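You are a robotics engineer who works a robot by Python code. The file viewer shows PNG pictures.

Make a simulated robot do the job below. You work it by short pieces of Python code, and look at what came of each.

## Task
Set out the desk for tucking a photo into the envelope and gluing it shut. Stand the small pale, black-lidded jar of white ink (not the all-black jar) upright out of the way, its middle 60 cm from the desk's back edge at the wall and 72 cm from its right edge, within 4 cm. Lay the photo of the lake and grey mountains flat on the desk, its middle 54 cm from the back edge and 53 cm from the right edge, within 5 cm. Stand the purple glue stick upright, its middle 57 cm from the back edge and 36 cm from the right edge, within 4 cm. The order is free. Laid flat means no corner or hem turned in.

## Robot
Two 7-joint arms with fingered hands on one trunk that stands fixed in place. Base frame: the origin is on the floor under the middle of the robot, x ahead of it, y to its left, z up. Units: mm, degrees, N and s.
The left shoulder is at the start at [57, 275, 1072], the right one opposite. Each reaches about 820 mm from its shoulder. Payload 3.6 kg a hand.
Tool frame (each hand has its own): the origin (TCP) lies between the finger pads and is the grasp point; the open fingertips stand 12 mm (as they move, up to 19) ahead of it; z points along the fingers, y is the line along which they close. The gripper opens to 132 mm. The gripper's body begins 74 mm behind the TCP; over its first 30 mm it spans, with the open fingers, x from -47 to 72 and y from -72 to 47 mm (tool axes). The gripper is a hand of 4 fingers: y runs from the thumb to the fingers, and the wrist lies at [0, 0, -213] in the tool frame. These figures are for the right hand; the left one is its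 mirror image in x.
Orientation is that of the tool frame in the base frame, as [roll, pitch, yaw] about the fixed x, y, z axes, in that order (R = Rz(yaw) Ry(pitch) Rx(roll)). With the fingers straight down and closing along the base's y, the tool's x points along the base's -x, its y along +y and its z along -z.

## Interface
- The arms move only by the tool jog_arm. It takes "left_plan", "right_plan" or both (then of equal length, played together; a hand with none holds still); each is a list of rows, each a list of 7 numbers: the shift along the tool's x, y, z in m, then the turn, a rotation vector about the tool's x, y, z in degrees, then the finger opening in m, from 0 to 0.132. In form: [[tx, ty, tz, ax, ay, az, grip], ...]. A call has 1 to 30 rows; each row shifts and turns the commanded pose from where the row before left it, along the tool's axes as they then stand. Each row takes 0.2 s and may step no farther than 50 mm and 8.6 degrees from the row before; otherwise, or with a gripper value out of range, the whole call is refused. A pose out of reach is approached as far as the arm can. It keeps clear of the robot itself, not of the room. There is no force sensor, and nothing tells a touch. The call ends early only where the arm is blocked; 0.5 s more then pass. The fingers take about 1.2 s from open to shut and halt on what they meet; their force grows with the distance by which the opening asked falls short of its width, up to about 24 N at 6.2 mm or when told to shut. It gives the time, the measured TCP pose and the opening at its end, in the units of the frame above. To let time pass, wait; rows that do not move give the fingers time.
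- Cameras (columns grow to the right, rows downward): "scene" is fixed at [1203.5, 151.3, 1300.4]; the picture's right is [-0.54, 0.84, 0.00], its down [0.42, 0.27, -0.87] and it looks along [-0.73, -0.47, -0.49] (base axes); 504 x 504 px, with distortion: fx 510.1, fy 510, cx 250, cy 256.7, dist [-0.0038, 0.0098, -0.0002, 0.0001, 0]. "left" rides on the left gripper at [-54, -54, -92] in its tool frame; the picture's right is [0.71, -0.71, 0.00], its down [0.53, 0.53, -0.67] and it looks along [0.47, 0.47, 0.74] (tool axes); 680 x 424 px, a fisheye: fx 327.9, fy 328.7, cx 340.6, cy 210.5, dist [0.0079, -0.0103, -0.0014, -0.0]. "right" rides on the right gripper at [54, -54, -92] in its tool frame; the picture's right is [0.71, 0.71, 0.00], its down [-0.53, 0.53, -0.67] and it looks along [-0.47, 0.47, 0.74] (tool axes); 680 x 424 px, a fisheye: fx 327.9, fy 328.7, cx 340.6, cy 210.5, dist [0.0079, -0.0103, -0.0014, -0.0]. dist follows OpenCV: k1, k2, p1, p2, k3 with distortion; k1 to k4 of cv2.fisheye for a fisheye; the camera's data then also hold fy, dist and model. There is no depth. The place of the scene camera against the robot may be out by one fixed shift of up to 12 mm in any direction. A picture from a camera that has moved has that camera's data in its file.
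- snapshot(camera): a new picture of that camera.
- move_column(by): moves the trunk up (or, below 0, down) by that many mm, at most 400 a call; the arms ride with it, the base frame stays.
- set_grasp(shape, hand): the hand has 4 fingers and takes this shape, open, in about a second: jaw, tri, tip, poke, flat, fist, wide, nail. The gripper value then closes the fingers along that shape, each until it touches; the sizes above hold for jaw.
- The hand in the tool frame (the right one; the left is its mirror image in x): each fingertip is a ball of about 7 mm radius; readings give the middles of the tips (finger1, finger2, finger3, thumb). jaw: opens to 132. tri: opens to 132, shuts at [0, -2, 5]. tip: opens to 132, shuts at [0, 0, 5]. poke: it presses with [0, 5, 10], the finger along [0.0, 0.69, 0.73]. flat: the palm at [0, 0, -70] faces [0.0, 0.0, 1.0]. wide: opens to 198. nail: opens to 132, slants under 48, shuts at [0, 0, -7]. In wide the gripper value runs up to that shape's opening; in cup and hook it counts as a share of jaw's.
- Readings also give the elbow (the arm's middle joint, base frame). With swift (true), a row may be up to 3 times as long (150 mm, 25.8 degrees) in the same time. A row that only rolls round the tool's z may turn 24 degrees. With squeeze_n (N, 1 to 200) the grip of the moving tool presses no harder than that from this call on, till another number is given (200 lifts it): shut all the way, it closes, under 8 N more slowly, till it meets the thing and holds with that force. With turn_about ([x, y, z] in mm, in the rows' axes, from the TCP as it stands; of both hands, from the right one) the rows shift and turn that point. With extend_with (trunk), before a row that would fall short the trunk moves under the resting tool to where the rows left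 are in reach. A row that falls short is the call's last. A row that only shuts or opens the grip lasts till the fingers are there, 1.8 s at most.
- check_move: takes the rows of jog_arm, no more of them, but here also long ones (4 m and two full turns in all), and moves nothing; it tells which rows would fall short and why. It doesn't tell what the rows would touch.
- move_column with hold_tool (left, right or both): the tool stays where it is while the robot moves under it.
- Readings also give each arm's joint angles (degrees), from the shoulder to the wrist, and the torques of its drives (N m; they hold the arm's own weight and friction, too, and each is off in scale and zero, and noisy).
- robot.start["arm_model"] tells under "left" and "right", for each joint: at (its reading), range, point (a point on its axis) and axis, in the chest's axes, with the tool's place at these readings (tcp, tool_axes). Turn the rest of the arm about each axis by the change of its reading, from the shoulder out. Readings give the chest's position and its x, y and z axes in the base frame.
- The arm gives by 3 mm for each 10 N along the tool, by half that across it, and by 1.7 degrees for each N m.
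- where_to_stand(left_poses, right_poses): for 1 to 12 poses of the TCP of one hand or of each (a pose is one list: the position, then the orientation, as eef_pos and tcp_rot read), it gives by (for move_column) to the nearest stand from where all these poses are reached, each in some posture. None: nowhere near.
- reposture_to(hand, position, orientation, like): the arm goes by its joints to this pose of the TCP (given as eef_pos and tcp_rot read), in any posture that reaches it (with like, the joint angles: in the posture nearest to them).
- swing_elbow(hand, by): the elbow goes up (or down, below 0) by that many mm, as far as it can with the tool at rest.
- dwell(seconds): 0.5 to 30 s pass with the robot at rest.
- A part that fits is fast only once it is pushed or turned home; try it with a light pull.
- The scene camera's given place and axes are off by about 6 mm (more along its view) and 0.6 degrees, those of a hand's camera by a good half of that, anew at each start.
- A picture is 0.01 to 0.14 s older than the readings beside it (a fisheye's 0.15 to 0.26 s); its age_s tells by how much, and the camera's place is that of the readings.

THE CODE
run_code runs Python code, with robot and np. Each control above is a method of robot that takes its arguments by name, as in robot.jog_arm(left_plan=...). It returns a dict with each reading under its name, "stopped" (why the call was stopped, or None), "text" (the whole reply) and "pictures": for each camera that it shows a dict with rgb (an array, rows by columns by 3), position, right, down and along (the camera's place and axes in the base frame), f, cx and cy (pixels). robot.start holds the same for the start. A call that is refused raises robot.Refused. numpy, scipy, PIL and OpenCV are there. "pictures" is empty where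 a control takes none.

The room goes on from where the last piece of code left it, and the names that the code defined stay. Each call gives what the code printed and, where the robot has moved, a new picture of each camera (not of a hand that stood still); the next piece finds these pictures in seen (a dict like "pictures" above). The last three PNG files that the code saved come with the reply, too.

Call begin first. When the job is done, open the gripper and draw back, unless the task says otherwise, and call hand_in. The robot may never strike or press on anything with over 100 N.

Request:
begin()

```text
The code runs in /workdir/runs/start0.
time_s: 0.0
left_eef_pos: [355.4, -6.5, 1043.2]
left_tcp_rot: [179.9, 0.1, 179.9]
left_gripper_width: 131.9
left_shape: jaw
left_fingertips: [[-72.9, 0.4, 5.5], [-0.2, 72.9, 5.0], [73.2, 0.4, 5.7], [0.5, -73.1, 4.3]]
left_joint angles: [108.8, 26.9, -56.2, 94.7, -71.5, 106.4, 6.2]
left_joint torques: [11.72, 3.42, 5.51, -1.66, 0.01, 0.03, 0.01]
left_elbow: [354.2, 266.3, 1166.1]
right_eef_pos: [315.0, -322.7, 1038.8]
right_tcp_rot: [-180.0, 0.0, 180.0]
right_gripper_width: 131.8
right_shape: jaw
right_fingertips: [[72.1, 0.2, 5.6], [-0.5, 71.7, 5.7], [-71.2, 0.3, 5.9], [0.3, -73.4, 5.0]]
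right_joint angles: [72.7, 83.9, -24.8, 125.8, 121.1, -115.2, -21.5]
right_joint torques: [7.59, 4.58, 3.52, -2.07, 0.01, -0.07, 0.01]
right_elbow: [199.2, -552.0, 1118.3]
trunk travel left (down, up): [-325.0, 351.0]
chest position: [17.3, -0.7, 1048.0]
chest axes: [[0.9969, 0.0002, -0.0787], [-0.0002, 1.0, 0.0], [0.0787, 0.0, 0.9969]]
at 0 s; pictures: scene, right, left
```

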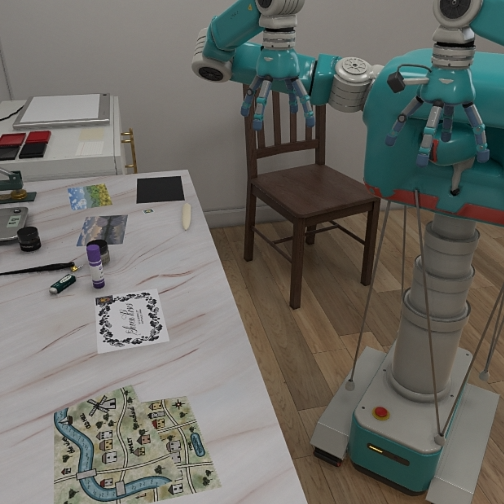

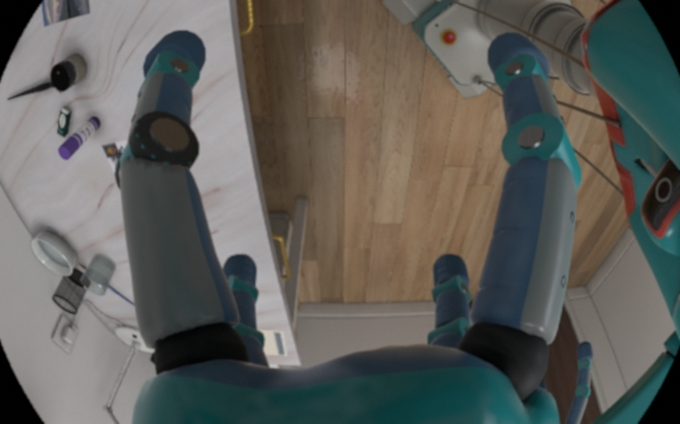

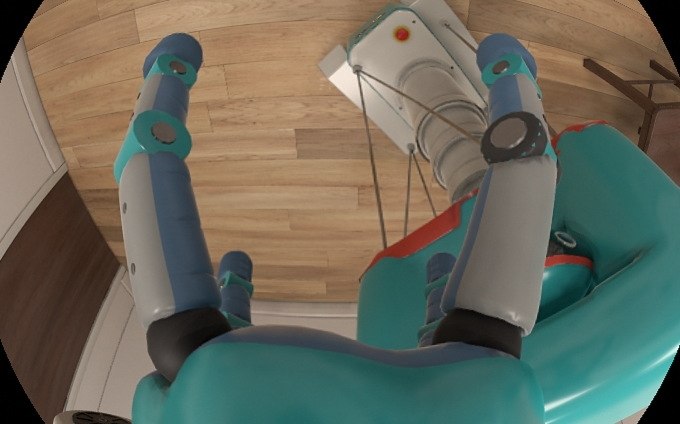

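```python
import numpy as np, cv2, os
from PIL import Image
s=robot.start
print(s.keys())
for k,v in s.items():
    if k not in('pictures','text'): print(k,v)
for c,p in s['pictures'].items():
    print(c,{k:v for k,v in p.items() if k!='rgb'})
print(os.listdir('.'))
im=Image.fromarray(s['pictures']['scene']['rgb'])
im.resize((1512,1512),Image.LANCZOS).save('a.png')
im.crop((0,160,220,360)).resize((1320,1200),Image.LANCZOS).save('b.png')
```

```text
dict_keys(['stopped', 'text', 'time_s', 'left_eef_pos', 'left_tcp_rot', 'left_gripper_width', 'left_shape', 'left_fingertips', 'left_joint angles', 'left_joint torques', 'left_elbow', 'right_eef_pos', 'right_tcp_rot', 'right_gripper_width', 'right_shape', 'right_fingertips', 'right_joint angles', 'right_joint torques', 'right_elbow', 'trunk travel left (down, up)', 'chest position', 'chest axes', 'pictures', 'arm_model'])
stopped None
time_s 0.0
left_eef_pos [355.4, -6.5, 1043.2]
left_tcp_rot [179.9, 0.1, 179.9]
left_gripper_width 131.9
left_shape jaw
left_fingertips [[-72.9, 0.4, 5.5], [-0.2, 72.9, 5.0], [73.2, 0.4, 5.7], [0.5, -73.1, 4.3]]
left_joint angles [108.8, 26.9, -56.2, 94.7, -71.5, 106.4, 6.2]
left_joint torques [11.72, 3.42, 5.51, -1.66, 0.01, 0.03, 0.01]
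left_elbow [354.2, 266.3, 1166.1]
right_eef_pos [315.0, -322.7, 1038.8]
right_tcp_rot [-180.0, 0.0, 180.0]
right_gripper_width 131.8
right_shape jaw
right_fingertips [[72.1, 0.2, 5.6], [-0.5, 71.7, 5.7], [-71.2, 0.3, 5.9], [0.3, -73.4, 5.0]]
right_joint angles [72.7, 83.9, -24.8, 125.8, 121.1, -115.2, -21.5]
right_joint torques [7.59, 4.58, 3.52, -2.07, 0.01, -0.07, 0.01]
right_elbow [199.2, -552.0, 1118.3]
trunk travel left (down, up) [-325.0, 351.0]
chest position [17.3, -0.7, 1048.0]
chest axes [[0.9969, 0.0002, -0.0787], [-0.0002, 1.0, 0.0], [0.0787, 0.0, 0.9969]]
arm_model {'left': {'at': [108.84, 26.85, -56.18, 94.72, -71.52, 106.43, 6.15], 'range': [[-66.0, 170.0], [-23.0, 147.0], [-147.0, 147.0], [2.0, 144.0], [-164.0, 164.0], [-115.0, 115.0], [-172.0, 172.0]], 'point': [[19.0, 214.6, 1.4], [38.0, 274.8, 26.9], [125.3, 281.0, 60.0], [327.6, 267.8, 146.3], [343.1, 179.5, 182.6], [318.7, -7.2, 236.3], [323.1, -7.3, 181.4]], 'axis': [[0.0003, -0.9554, -0.2955], [-0.3236, -0.2797, 0.9039], [-0.9327, -0.0663, -0.3545], [0.3574, -0.3007, -0.8842], [0.1246, 0.9536, -0.2739], [0.9912, -0.1069, 0.0785], [-0.079, 0.0001, 0.9969]], 'slides': [False, False, False, False, False, False, False], 'tcp': [335.5, -7.3, 24.0], 'tool_axes': [[-0.9969, -0.0002, -0.079], [-0.0002, 1.0, -0.0002], [0.079, -0.0001, -0.9969]]}, 'right': {'at': [72.73, 83.93, -24.78, 125.76, 121.06, -115.23, -21.47], 'range': [[-66.0, 170.0], [-23.0, 147.0], [-147.0, 147.0], [2.0, 144.0], [-164.0, 164.0], [-115.0, 115.0], [-172.0, 172.0]], 'point': [[19.0, -214.5, 1.5], [38.2, -278.4, 15.0], [73.4, -363.8, 29.9], [174.3, -551.9, 84.4], [221.4, -489.4, 141.2], [279.4, -324.6, 229.5], [283.8, -324.6, 174.7]], 'axis': [[-0.0003, -0.9553, 0.2956], [-0.296, -0.2822, -0.9125], [0.3769, -0.9124, 0.1599], [-0.6728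, -0.151, 0.7242], [0.2963, 0.842, 0.4509], [0.9278, -0.3658, 0.0733], [0.0787, -0.0001, -0.9969]], 'slides': [False, False, False, False, False, False, False], 'tcp': [296.2, -324.6, 17.3], 'tool_axes': [[-0.9969, -0.0002, -0.0787], [-0.0002, 1.0, -0.0001], [0.0787, -0.0001, -0.9969]]}}
scene {'position': array([1203.5,  151.3, 1300.4]), 'right': array([-0.5364,  0.844 ,  0.    ]), 'down': array([ 0.4175,  0.2653, -0.8691]), 'along': array([-0.7335, -0.4661, -0.4947]), 'f': 510.1, 'cx': 250.0, 'cy': 256.7, 'fy': 510.0, 'dist': array([-0.0038,  0.0098, -0.0002,  0.0001,  0.    ]), 'model': 'radial', 'age_s': 0.085}
right {'position': array([ 260.5, -378.8, 1132.3]), 'right': array([-0.7078,  0.7064,  0.0027]), 'down': array([0.5268, 0.5253, 0.6683]), 'along': array([ 0.4706,  0.4745, -0.744 ]), 'f': 327.9, 'cx': 340.6, 'cy': 210.5, 'fy': 328.7, 'dist': array([ 0.0079, -0.0103, -0.0014, -0.    ]), 'model': 'fisheye', 'age_s': 0.193}
left {'position': array([ 409. ,  -60.7, 1136.5]), 'right': array([-0.7074, -0.7068,  0.0008]), 'down': array([-0.5255,  0.5267,  0.6681]), 'along': array([-0.4726,  0.4722, -0.744 ]), 'f': 327.9, 'cx': 340.6, 'cy': 210.5, 'fy': 328.7, 'dist': array([ 0.0079, -0.0103, -0.0014, -0.    ]), 'model': 'fisheye', 'age_s': 0.186}
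['now.json', '.link', '.new', '.mark', '.shown', 'printed.txt', 'pics']
at 0 s; pictures: a.png, b.png
```

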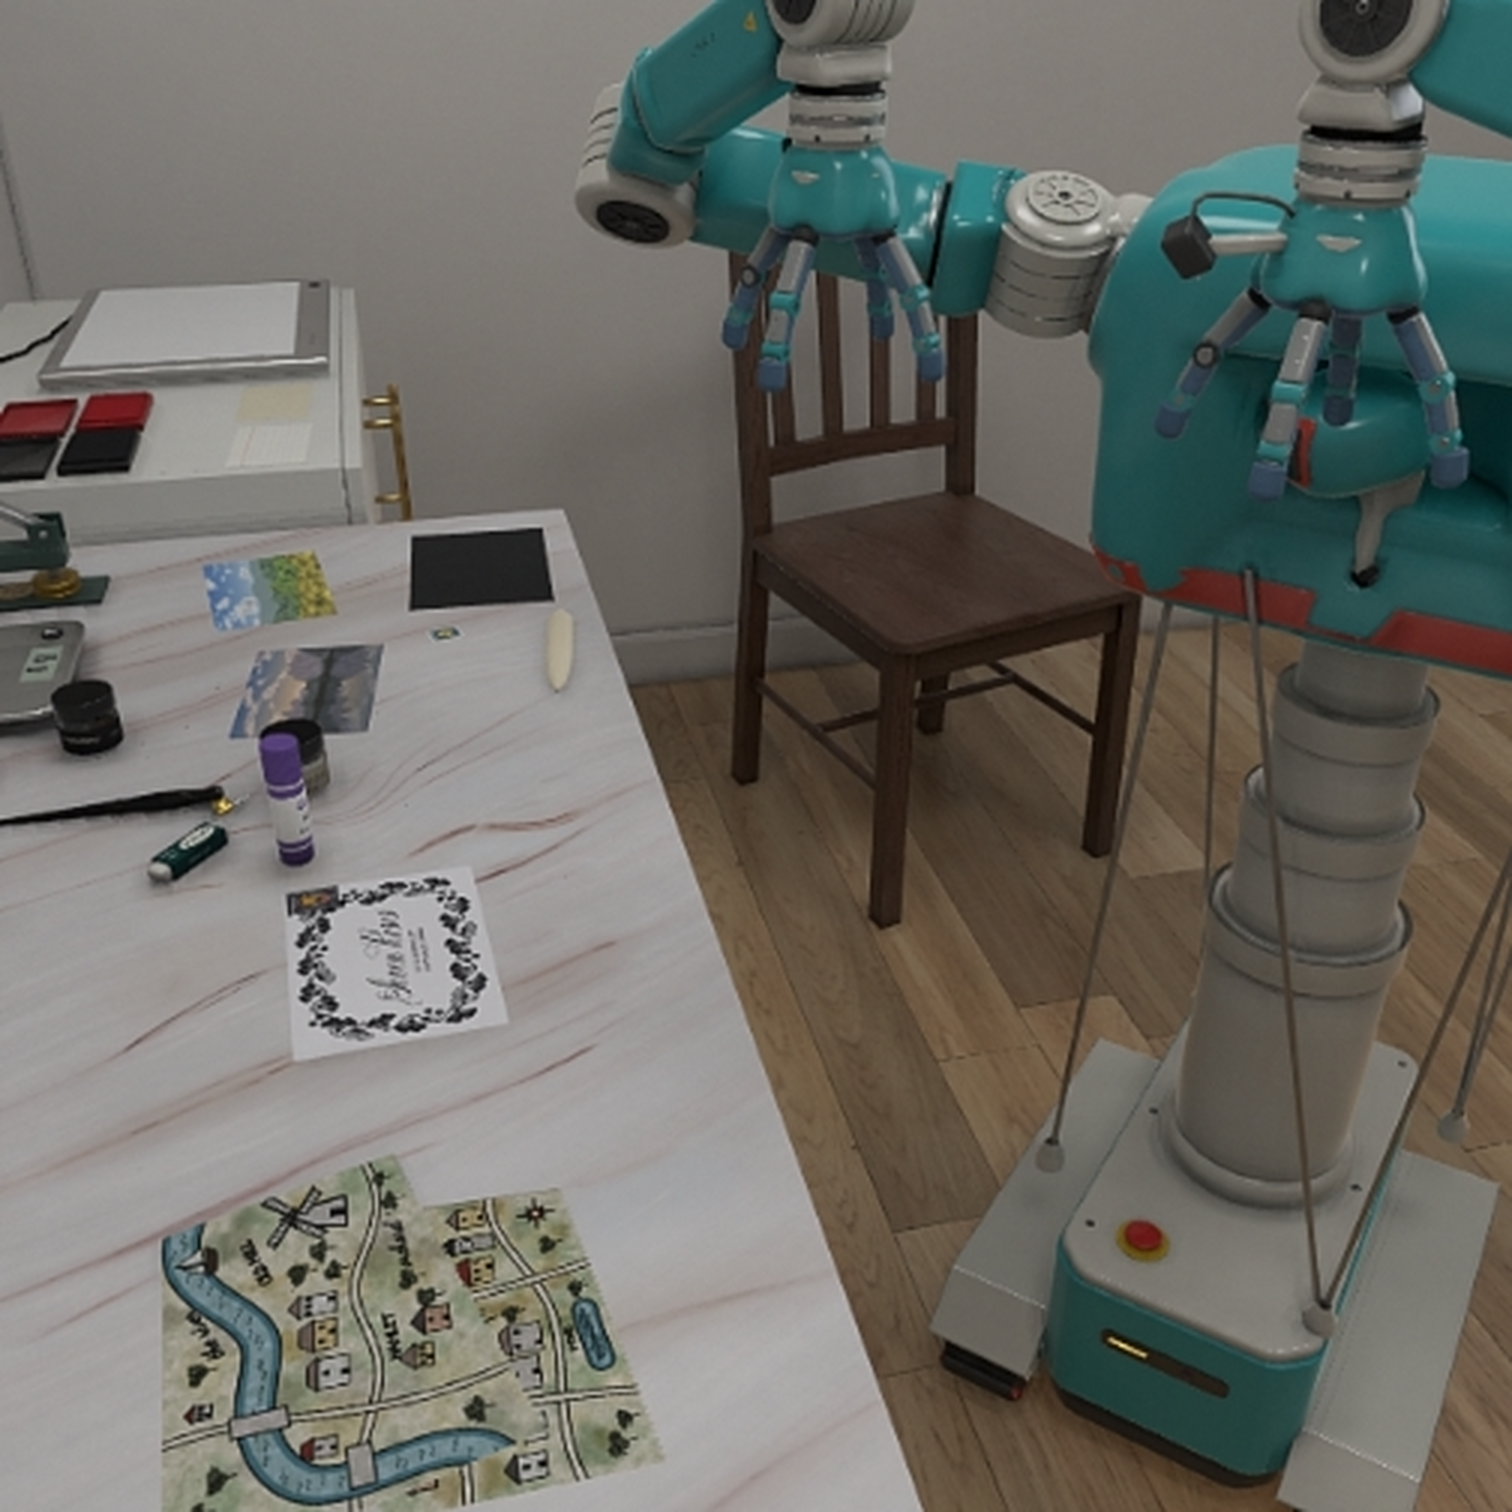

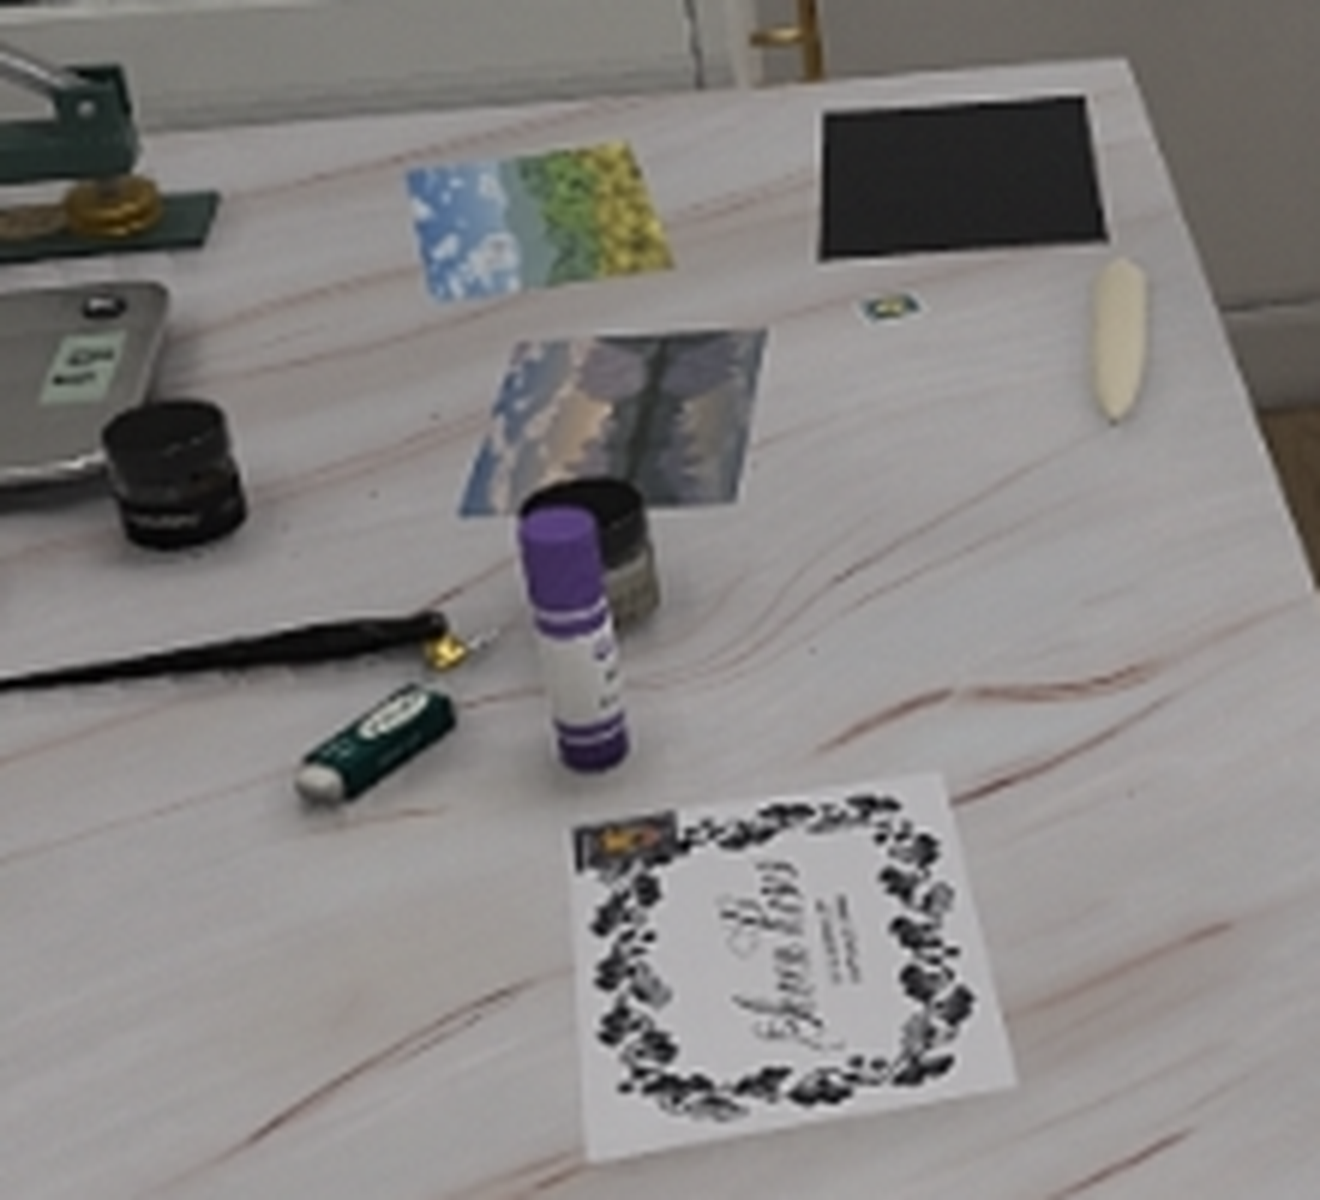

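```python
from scipy.spatial.transform import Rotation as Rot
from PIL import ImageDraw
def camR(p): return np.array([p['right'],p['down'],p['along']],float).T
def KK(p): return np.array([[p['f'],0,p['cx']],[0,p.get('fy',p['f']),p['cy']],[0,0,1.]])
def ray(p,u,v):
    if p['model']=='fisheye':
        x=(u-p['cx'])/p['f']; y=(v-p['cy'])/p['fy']; td=np.hypot(x,y); k=p['dist']; t=td
        for _ in range(20): t=td/(1+k[0]*t**2+k[1]*t**4+k[2]*t**6+k[3]*t**8)
        d=np.array([np.sin(t)*x/max(td,1e-9),np.sin(t)*y/max(td,1e-9),np.cos(t)])
    else:
        q=cv2.undistortPoints(np.array([[[u,v]]],float),KK(p),np.array(p['dist'],float))[0,0]
        d=np.array([q[0],q[1],1.])
    d=camR(p)@d
    return d/np.linalg.norm(d)
def proj(p,P):
    P=np.atleast_2d(np.array(P,float)); q=(P-p['position'])@camR(p); k=p['dist']
    if p['model']=='fisheye':
        r=np.hypot(q[:,0],q[:,1]); t=np.arctan2(r,q[:,2])
        td=t*(1+k[0]*t**2+k[1]*t**4+k[2]*t**6+k[3]*t**8)
        r=np.maximum(r,1e-9)
        out=np.c_[p['cx']+p['f']*td*q[:,0]/r,p['cy']+p['fy']*td*q[:,1]/r]
        out[t>1.6]=-1000
        return out
    x=q[:,0]/q[:,2];y=q[:,1]/q[:,2];r2=x*x+y*y;f=1+k[0]*r2+k[1]*r2*r2+k[4]*r2**3
    xd=x*f+2*k[2]*x*y+k[3]*(r2+2*x*x); yd=y*f+k[2]*(r2+2*y*y)+2*k[3]*x*y
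    return np.c_[p['cx']+p['f']*xd,p['cy']+p['fy']*yd]
def onz(p,u,v,z):
    d=ray(p,u,v); return p['position']+d*(z-p['position'][2])/d[2]
def tri(obs):
    A=np.zeros((3,3));b=np.zeros(3)
    for p,u,v in obs:
        d=ray(p,u,v);M=np.eye(3)-np.outer(d,d);A+=M;b+=M@p['position']
    X=np.linalg.solve(A,b)
    return X,[float(np.linalg.norm(np.cross(X-p['position'],ray(p,u,v)))) for p,u,v in obs]
def crop(p,box,sc,name,grid=10):
    im=Image.fromarray(p['rgb']).crop(box).resize(((box[2]-box[0])*sc,(box[3]-box[1])*sc),Image.BICUBIC)
    d=ImageDraw.Draw(im)
    if grid:
        for u in range((box[0]//grid+1)*grid,box[2],grid):
            x=(u-box[0]+.5)*sc; d.line([x,0,x,8],fill='red'); d.text((x+2,8),str(u),fill='red')
        for v in range((box[1]//grid+1)*grid,box[3],grid):
            y=(v-box[1]+.5)*sc; d.line([0,y,8,y],fill='red'); d.text((10,y-4),str(v),fill='red')
    im.save(name)
def ortho(p,z,xr,yr,res=1.,name=None,marks=[],grid=50):
    # up = +x, left = +y
    xs=np.arange(xr[1],xr[0],-res); ys=np.arange(yr[1],yr[0],-res)
    Y,X=np.meshgrid(ys,xs)
    uv=proj(p,np.c_[X.ravel(),Y.ravel(),np.full(X.size,z)]).astype(np.float32)
    out=cv2.remap(p['rgb'],uv[:,0].reshape(X.shape),uv[:,1].reshape(X.shape),cv2.INTER_CUBIC)
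    if name:
        im=Image.fromarray(out); d=ImageDraw.Draw(im,'RGBA')
        for x in range(int(np.ceil(xr[0]/grid))*grid,int(xr[1]),grid):
            r=(xr[1]-x)/res; d.line([0,r,im.size[0],r],fill=(0,255,255,70)); d.text((2,r-11),str(x),fill='red')
        for y in range(int(np.ceil(yr[0]/grid))*grid,int(yr[1]),grid):
            c=(yr[1]-y)/res; d.line([c,0,c,im.size[1]],fill=(0,255,255,70)); d.text((c+2,2),str(y),fill='red')
        for m in marks:
            r=(xr[1]-m[0])/res;c=(yr[1]-m[1])/res; d.ellipse([c-4,r-4,c+4,r+4],outline='red',width=2)
        im.save(name)
    return out
S0=s['pictures']['scene'];R0=s['pictures']['right']
crop(R0,(0,0,170,200),7,'a.png')
crop(R0,(0,200,340,424),4,'b.png',20)
print(tri([(S0,293/3-.33,742/3-.33),(R0,65,150)]))
```

```text
(array([ 643.24222487, -537.53314291,  834.96928435]), [9.165138470921882, 9.165138470921843])
at 0 s; pictures: a.png, b.png
```

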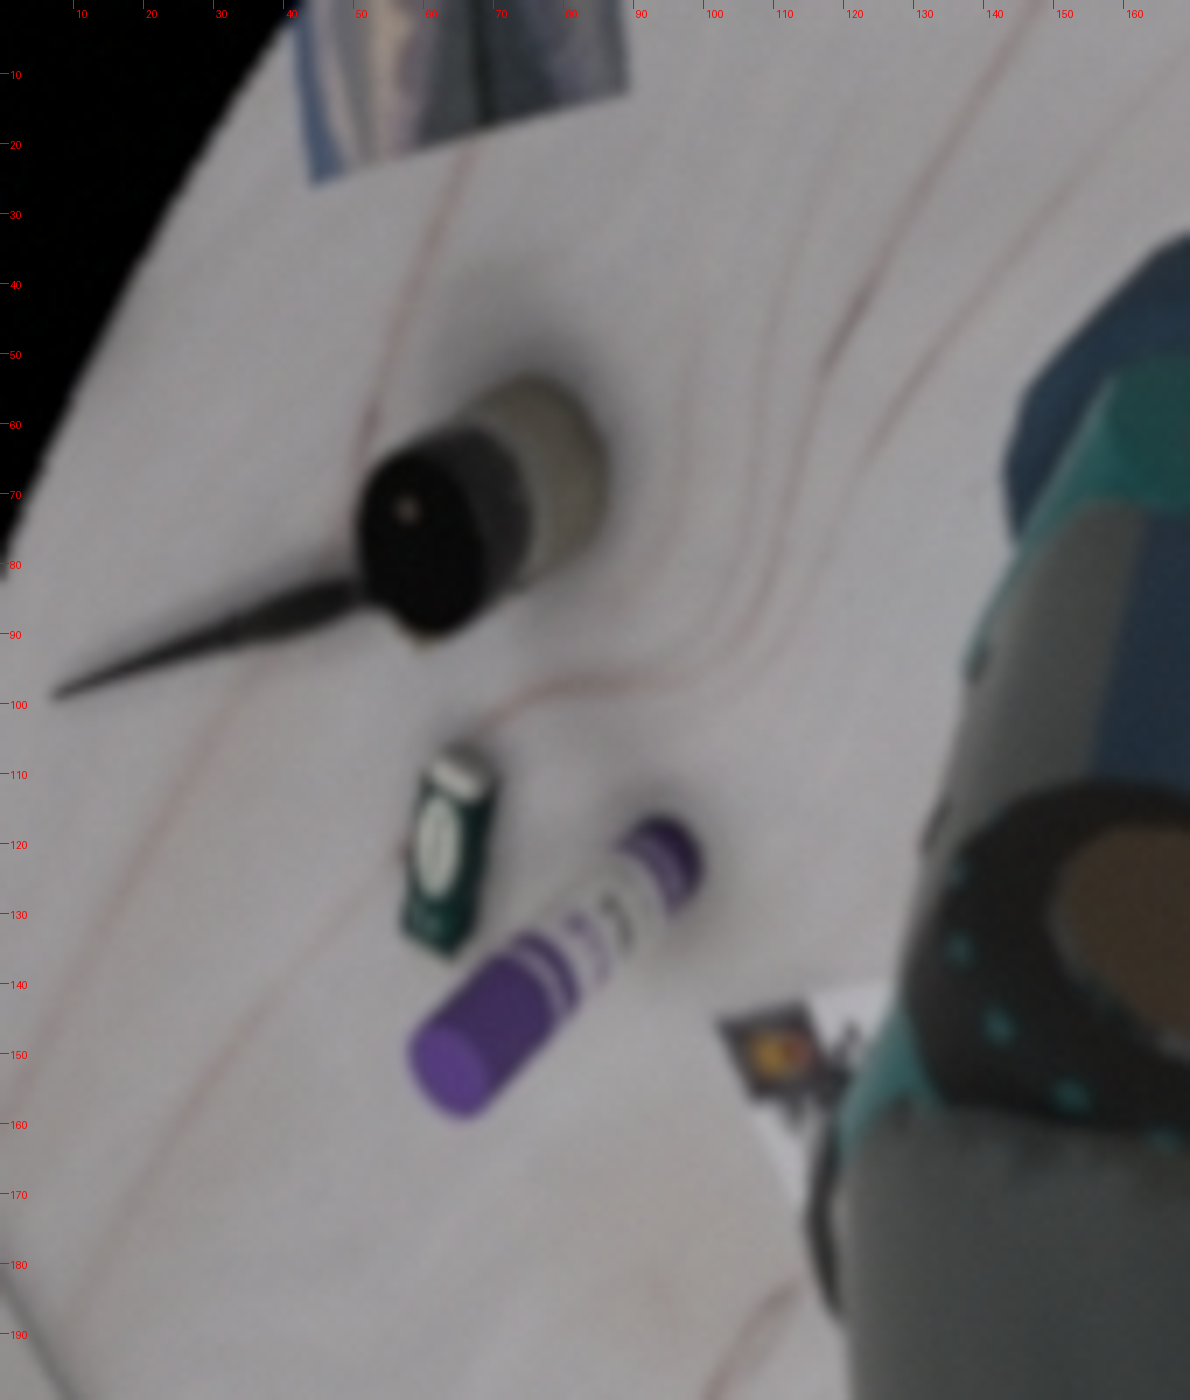

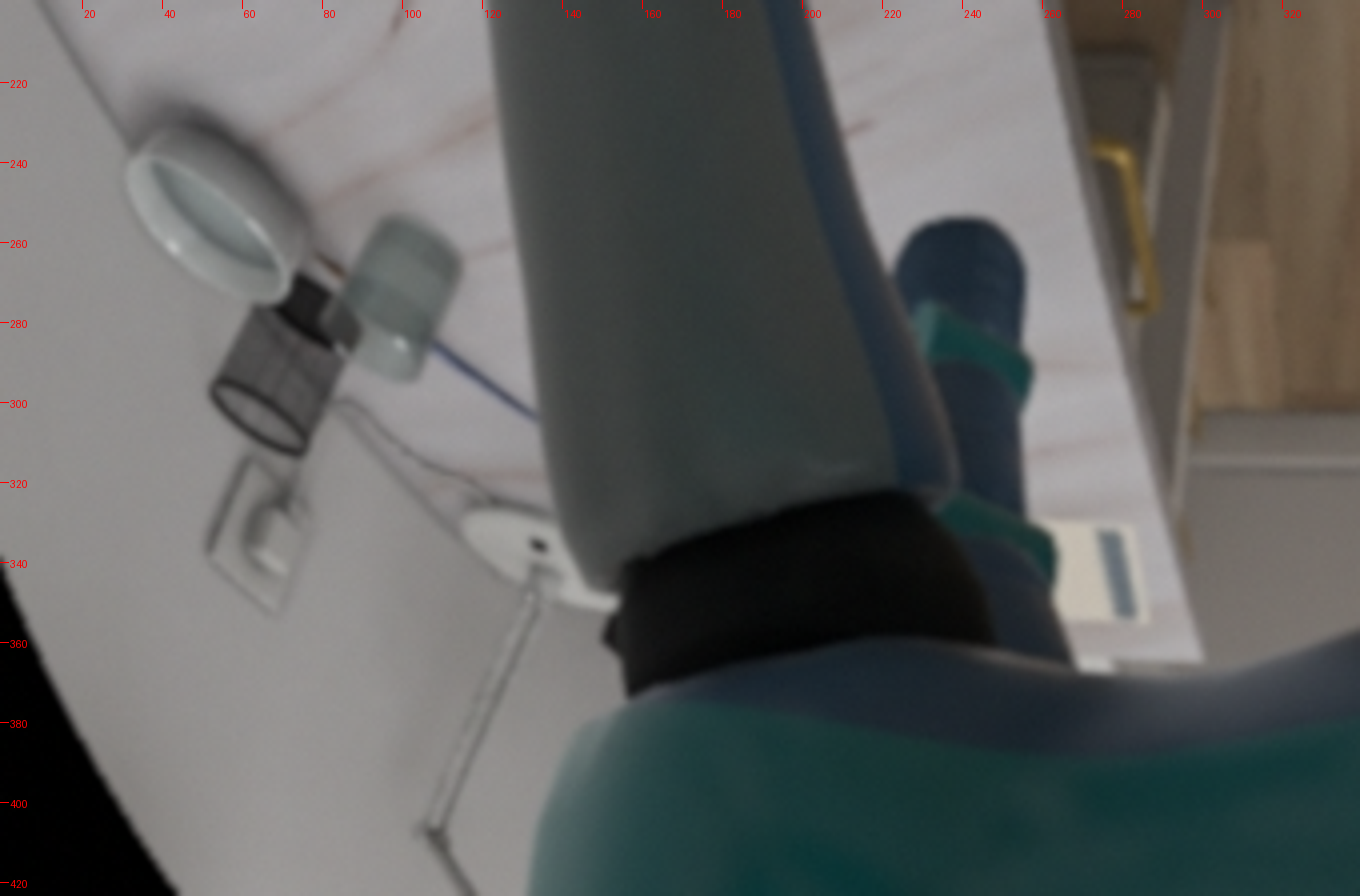

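```python
def sb(x,y): return (S0,(x+.5)/6-.5,160+(y+.5)/6-.5)
def ra(x,y): return (R0,(x+.5)/7-.5,(y+.5)/7-.5)
for n,a,b in [('glue top',(560,524),(448,1075)),('jar top',(580,500),(420,545)),('photo c1',(458,517),(312,186)),('photo c2',(737,502),(630,92)),('env',(570,828),(714,1020))]:
    print(n,tri([sb(*a),ra(*b)]))
ortho(S0,750,(300,1100),(-1200,200),1,'a.png')
ortho(R0,750,(300,1200),(-900,500),1,'b.png')
```

```text
glue top (array([ 650.53205961, -539.38433725,  836.71973425]), [10.747117992726334, 10.747117992726348])
jar top (array([ 583.15577808, -609.80844838,  793.11351888]), [12.908591080708861, 12.90859108070886])
photo c1 (array([ 563.30790206, -705.786529  ,  749.13649812]), [12.780905238843753, 12.780905238843596])
photo c2 (array([ 497.97574719, -625.91461957,  750.11979439]), [12.890443145298805, 12.890443145298658])
env (array([ 683.90664278, -514.26668003,  750.74828405]), [12.32225583973439, 12.322255839734531])
at 0 s; pictures: a.png, b.png
```

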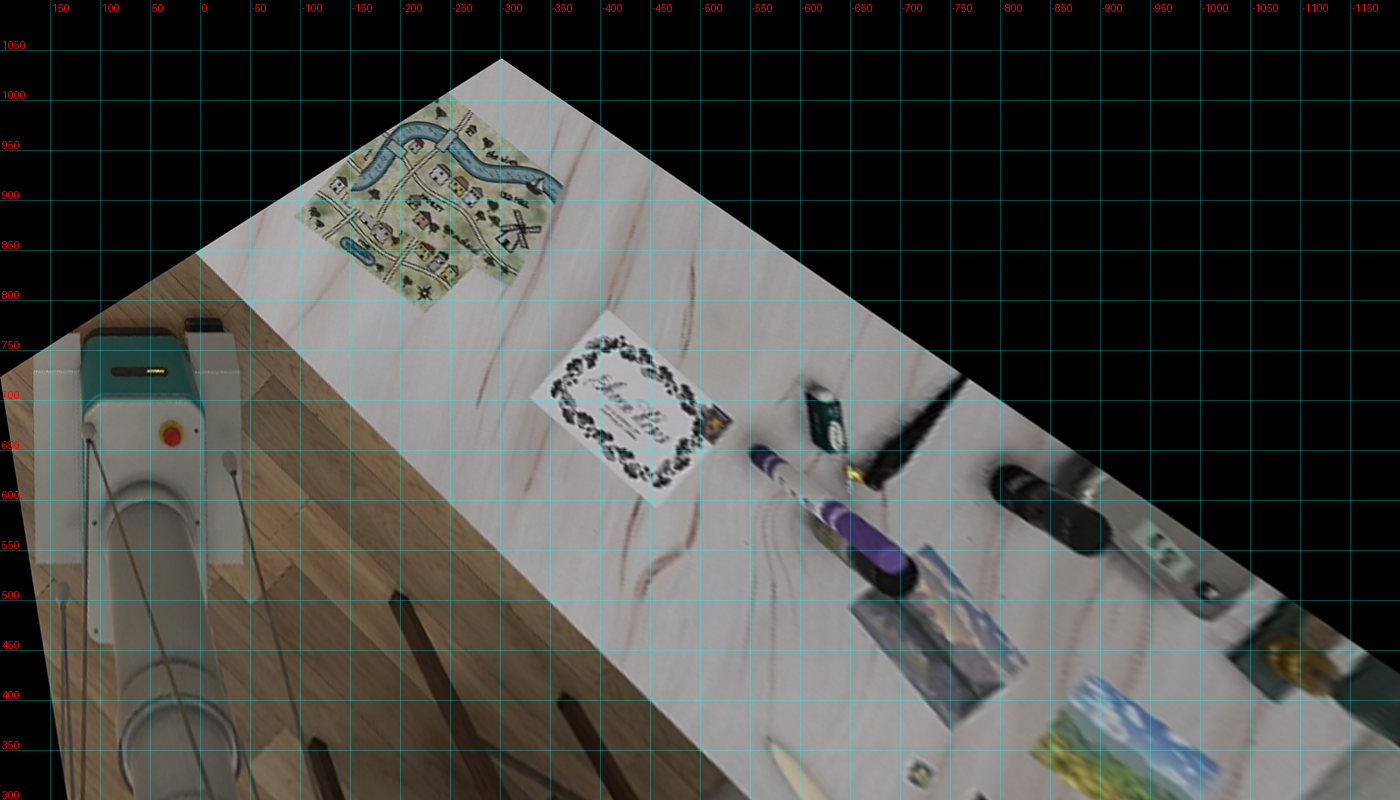

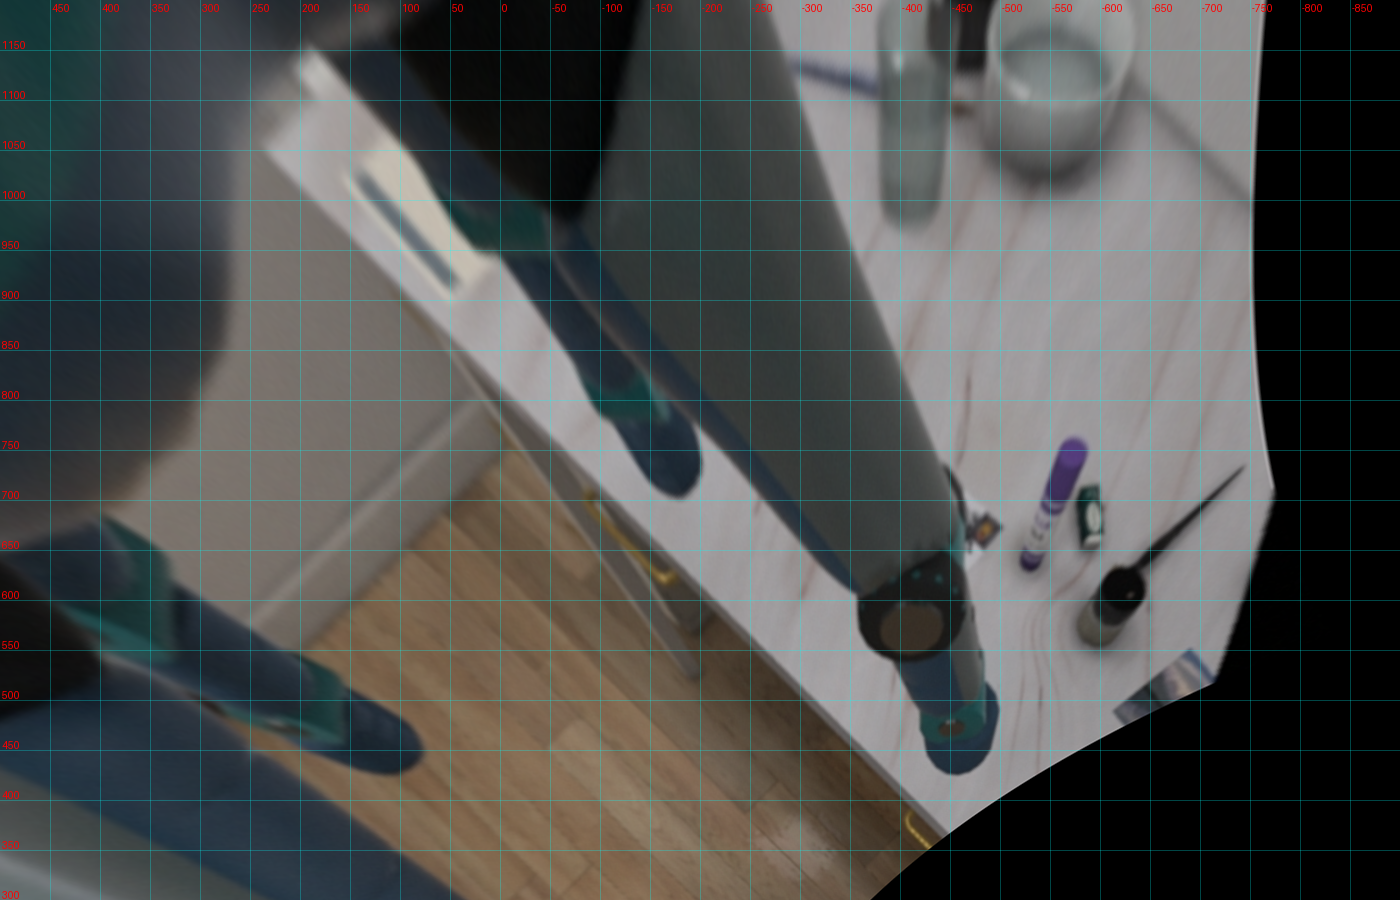

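```python
ortho(S0,750,(-50,1100),(-1400,0),1,'a.png')
for pos in [(640,-540,800),(580,-600,790),(460,-720,760),(500,-550,1000),(700,-380,780),(400,-750,1000)]:
    for yaw in (180,135,90,225):
        r=robot.where_to_stand(right_poses=[list(pos)+[180,0,yaw]])
        print(pos,yaw,{k:v for k,v in r.items() if k in('by','text')})
```

```text
(640, -540, 800) 180 {'text': 'by: None', 'by': None}
(640, -540, 800) 135 {'text': 'by: None', 'by': None}
(640, -540, 800) 90 {'text': 'by: None', 'by': None}
(640, -540, 800) 225 {'text': 'by: None', 'by': None}
(580, -600, 790) 180 {'text': 'by: None', 'by': None}
(580, -600, 790) 135 {'text': 'by: None', 'by': None}
(580, -600, 790) 90 {'text': 'by: None', 'by': None}
(580, -600, 790) 225 {'text': 'by: None', 'by': None}
(460, -720, 760) 180 {'text': 'by: None', 'by': None}
(460, -720, 760) 135 {'text': 'by: None', 'by': None}
(460, -720, 760) 90 {'text': 'by: None', 'by': None}
(460, -720, 760) 225 {'text': 'by: None', 'by': None}
(500, -550, 1000) 180 {'text': 'by: 100.0', 'by': 100.0}
(500, -550, 1000) 135 {'text': 'by: 100.0', 'by': 100.0}
(500, -550, 1000) 90 {'text': 'by: 100.0', 'by': 100.0}
(500, -550, 1000) 225 {'text': 'by: 100.0', 'by': 100.0}
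(700, -380, 780) 180 {'text': 'by: None', 'by': None}
(700, -380, 780) 135 {'text': 'by: None', 'by': None}
(700, -380, 780) 90 {'text': 'by: None', 'by': None}
(700, -380, 780) 225 {'text': 'by: None', 'by': None}
(400, -750, 1000) 180 {'text': 'by: None', 'by': None}
(400, -750, 1000) 135 {'text': 'by: None', 'by': None}
(400, -750, 1000) 90 {'text': 'by: None', 'by': None}
(400, -750, 1000) 225 {'text': 'by: None', 'by': None}
at 0 s; pictures: scene, a.png
```

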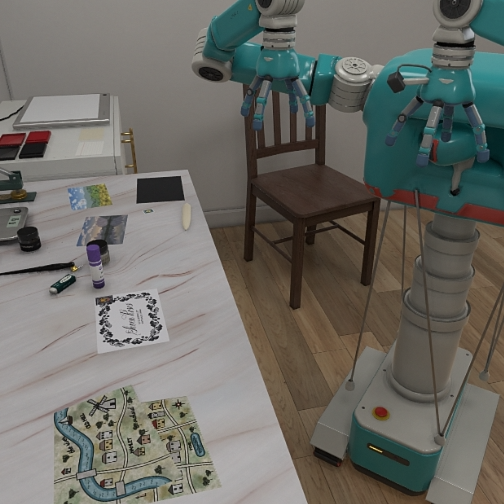

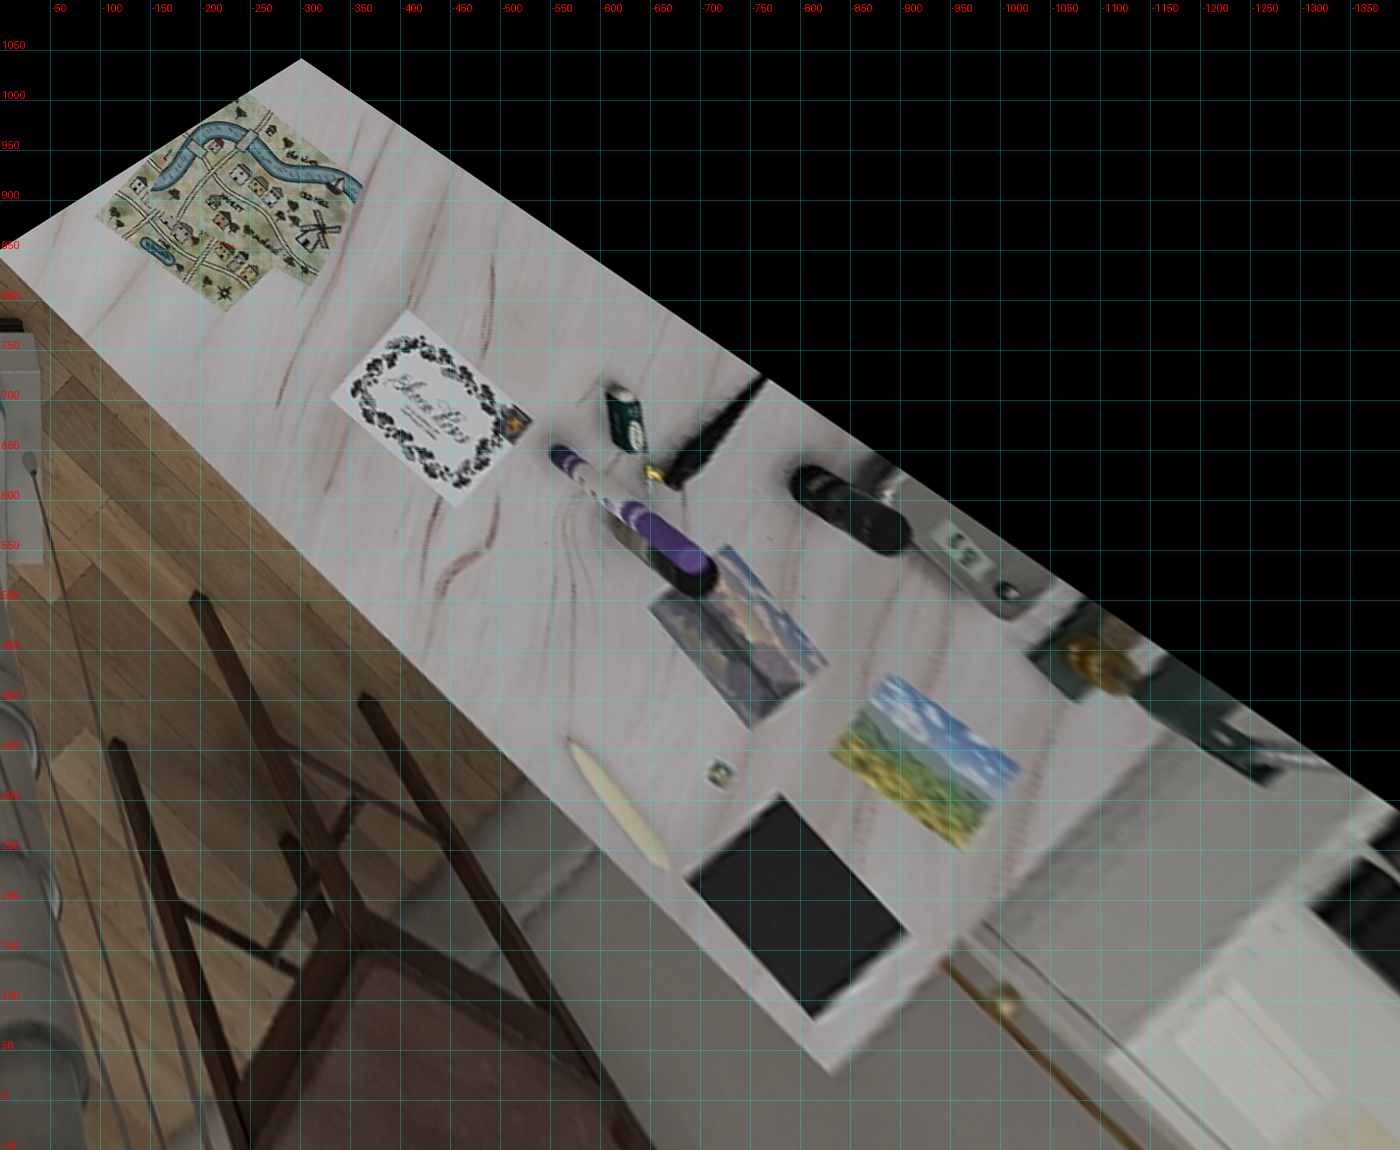

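```python
from scipy.optimize import least_squares
AM=s['arm_model']
st=s
def rpy2R(r): return Rot.from_euler('xyz',r,degrees=True).as_matrix()
def R2rpy(R): return list(Rot.from_matrix(R).as_euler('xyz',degrees=True))
def fk(q,hand='right',chest=None,full=False):
    m=AM[hand]; R=np.eye(3); t=np.zeros(3); pts=[]
    for i in range(7):
        a=np.array(m['axis'][i]); p=np.array(m['point'][i])
        pts.append(R@p+t)
        Ri=Rot.from_rotvec(a/np.linalg.norm(a)*np.radians(q[i]-m['at'][i])).as_matrix()
        t=R@(p-Ri@p)+t; R=R@Ri
    P=R@np.array(m['tcp'])+t; T=R@np.array(m['tool_axes']).T
    cp,ca=chest if chest is not None else (np.array(st['chest position']),np.array(st['chest axes']).T)
    if full: return ca@P+cp, ca@T, [ca@x+cp for x in pts]
    return ca@P+cp, ca@T
print(fk(st['right_joint angles'],full=True))
def leanR(az,tilt,yaw):
    # fingers point down, leaned by tilt toward azimuth az; yaw = heading of tool y (90 = +y)
    R0_=rpy2R([180,0,yaw+90])
    ax=np.array([np.sin(np.radians(az)),-np.cos(np.radians(az)),0])
    return Rot.from_rotvec(ax*np.radians(tilt)).as_matrix()@R0_
print(leanR(0,20,90))
for pos in [(640,-530,820),(570,-595,780),(460,-705,760),(559,-342,780),(467,-519,760),(325,-618,820)]:
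    az=np.degrees(np.arctan2(pos[1]+275,pos[0]-57))
    for tilt in (0,5,10,15,20,25,30,35,40):
        r=robot.where_to_stand(right_poses=[list(pos)+R2rpy(leanR(az,tilt,az+90))])
        if r['by'] is not None: print(pos,round(az),tilt,r['by']); 
        if r['by'] is not None and r['by']==0: break
```

```text
(array([ 313.79948226, -324.99201023, 1041.59029782]), array([[-1.00000050e+00, -2.03350608e-03, -1.25773617e-03],
       [-2.02597162e-03,  9.99997943e-01,  2.49499397e-04],
       [ 1.25723989e-03,  2.52365951e-04, -1.00000249e+00]]), [array([  36.40205, -215.1962 , 1048.00005]), array([  56.61387355, -279.09533423, 1059.93782385]), array([  92.92873147, -364.47922243, 1071.98249585]), array([ 197.93724438, -552.53333116, 1118.26292556]), array([ 249.34402494, -489.96219238, 1171.11181974]), array([ 314.01946461, -325.06645461, 1254.45451764]), array([ 314.02391175, -325.04714461, 1199.47807165])])
[[-9.39692621e-01  7.31937686e-17  3.42020143e-01]
 [ 1.22464680e-16  1.00000000e+00  1.22464680e-16]
 [-3.42020143e-01  1.56964543e-16 -9.39692621e-01]]
(640, -530, 820) -24 15 -100.0
(640, -530, 820) -24 20 -100.0
(640, -530, 820) -24 25 -100.0
(640, -530, 820) -24 30 -100.0
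(640, -530, 820) -24 35 -100.0
(640, -530, 820) -24 40 -100.0
(570, -595, 780) -32 5 -100.0
(570, -595, 780) -32 10 -100.0
(570, -595, 780) -32 15 -100.0
(570, -595, 780) -32 20 -200.0
(570, -595, 780) -32 25 -200.0
(570, -595, 780) -32 30 -100.0
(570, -595, 780) -32 35 -100.0
(570, -595, 780) -32 40 0.0
(460, -705, 760) -47 0 -200.0
(460, -705, 760) -47 5 -100.0
(460, -705, 760) -47 10 -100.0
(460, -705, 760) -47 15 -100.0
(460, -705, 760) -47 20 -100.0
(460, -705, 760) -47 25 -100.0
(460, -705, 760) -47 30 -100.0
(460, -705, 760) -47 35 0.0
(559, -342, 780) -8 0 -200.0
(559, -342, 780) -8 5 -100.0
(559, -342, 780) -8 10 0.0
(467, -519, 760) -31 0 0.0
(325, -618, 820) -52 0 0.0
at 0 s; pictures: scene
```

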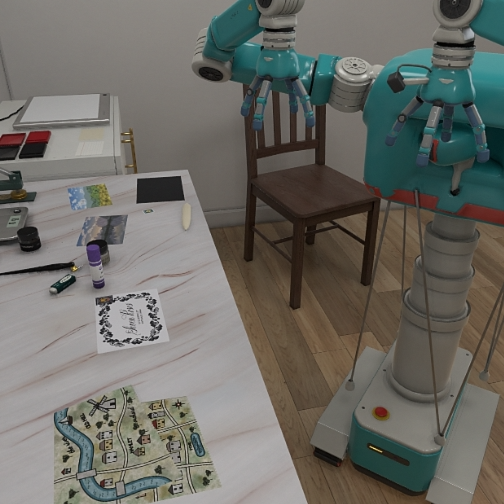

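```python
from scipy.spatial.transform import Slerp
PICS={'R0':R0,'S0':S0}
GR={'right':0.132}
def upd(r):
    global st
    if 'right_eef_pos' in r: st=r
    return r
def cur(): return np.array(st['right_eef_pos'],float), rpy2R(st['right_tcp_rot'])
def rows_to(P0,R0_,P1,R1,g,step=35,ang=7):
    P1=np.array(P1,float)
    dr=Rot.from_matrix(R0_.T@R1).as_rotvec()
    n=int(max(1,np.ceil(np.linalg.norm(P1-P0)/step),np.ceil(np.degrees(np.linalg.norm(dr))/ang)))
    rows=[];R=R0_.copy()
    for i in range(n):
        t=R.T@((P1-P0)/n)/1000
        rows.append([float(x) for x in t]+[float(x) for x in np.degrees(dr/n)]+[float(g)])
        R=R@Rot.from_rotvec(dr/n).as_matrix()
    return rows
def show(r=None):
    r=r or st
    print('t',r.get('time_s'),'pos',r['right_eef_pos'],'rot',r['right_tcp_rot'],'w',r['right_gripper_width'],'stopped',r['stopped'])
    print('  q',r['right_joint angles'],'elbow',r['right_elbow'],'chest',r['chest position'])
    print('  tips',r['right_fingertips'],'tq',r['right_joint torques'])
def plan(wps,g=None,step=35,ang=7):
    P,R=cur(); rows=[]
    g=GR['right'] if g is None else g
    for P1,R1 in wps:
        R1=R if R1 is None else R1
        rows+=rows_to(P,R,P1,R1,g,step,ang); P=np.array(P1,float);R=R1
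    return rows
def chk(wps,**k):
    r=robot.check_move(right_plan=plan(wps,**k)[:30]); print(r['text']); return r
def go(wps,g=None,step=35,ang=7,quiet=False,**k):
    rows=plan(wps,g,step,ang)
    if g is not None: GR['right']=g
    for i in range(0,len(rows),30):
        r=upd(robot.jog_arm(right_plan=rows[i:i+30],**k))
        if r['stopped']: print('STOPPED',r['stopped']); break
    if not quiet: show()
    return r
def snap(name,cam='right'):
    r=robot.snapshot(camera=cam); p=r['pictures'][cam]; p=dict(p); p['tcp']=cur(); PICS[name]=p; return p
chk([((470,-480,1000),rpy2R([180,0,90]))])
```

```text
every row is in reach
right fingertips at the last pose, as now bent (base frame): [[469.0, -410.0, 997.0], [541.0, -482.0, 997.0], [469.0, -554.0, 997.0], [396.0, -482.0, 997.0]]
at 0 s; pictures: scene
```

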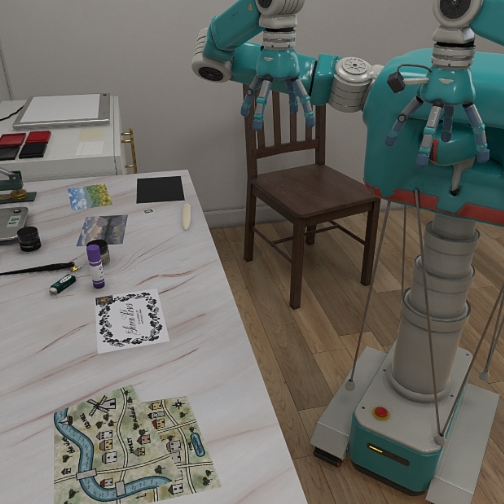

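```python
go([((470,-480,1000),rpy2R([180,0,90]))])
p=snap('R1'); print({k:v for k,v in p.items() if k!='rgb'})
crop(p,(0,0,680,424),2,'a.png',20)
```

```text
t 3.8 pos [467.8, -481.5, 1003.5] rot [-179.9, -0.1, 90.0] w 131.8 stopped None
  q [78.8, 85.0, -51.1, 84.0, 98.6, -108.6, 19.9] elbow [204.7, -549.2, 1122.6] chest [17.6, 0.5, 1044.6]
  tips [[72.1, 0.2, 5.6], [-0.5, 71.7, 5.7], [-71.2, 0.3, 5.9], [0.3, -73.4, 5.0]] tq [10.07, 5.18, 4.83, -0.89, 0.04, -0.12, 0.0]
{'position': array([ 414.2, -428.4, 1094.1]), 'right': array([ 0.7064,  0.7078, -0.0013]), 'down': array([ 0.5283, -0.5262,  0.6665]), 'along': array([ 0.471 , -0.4715, -0.7456]), 'f': 327.9, 'cx': 340.6, 'cy': 210.5, 'fy': 328.7, 'dist': array([ 0.0079, -0.0103, -0.0014, -0.    ]), 'model': 'fisheye', 'age_s': 0.205, 'tcp': (array([ 467.8, -481.5, 1003.5]), array([[ 2.24916682e-16,  9.99998477e-01, -1.74532837e-03],
       [ 9.99998477e-01,  3.04617110e-06,  1.74532571e-03],
       [ 1.74532837e-03, -1.74532571e-03, -9.99996954e-01]]))}
at 4 s; pictures: scene, right, a.png
```

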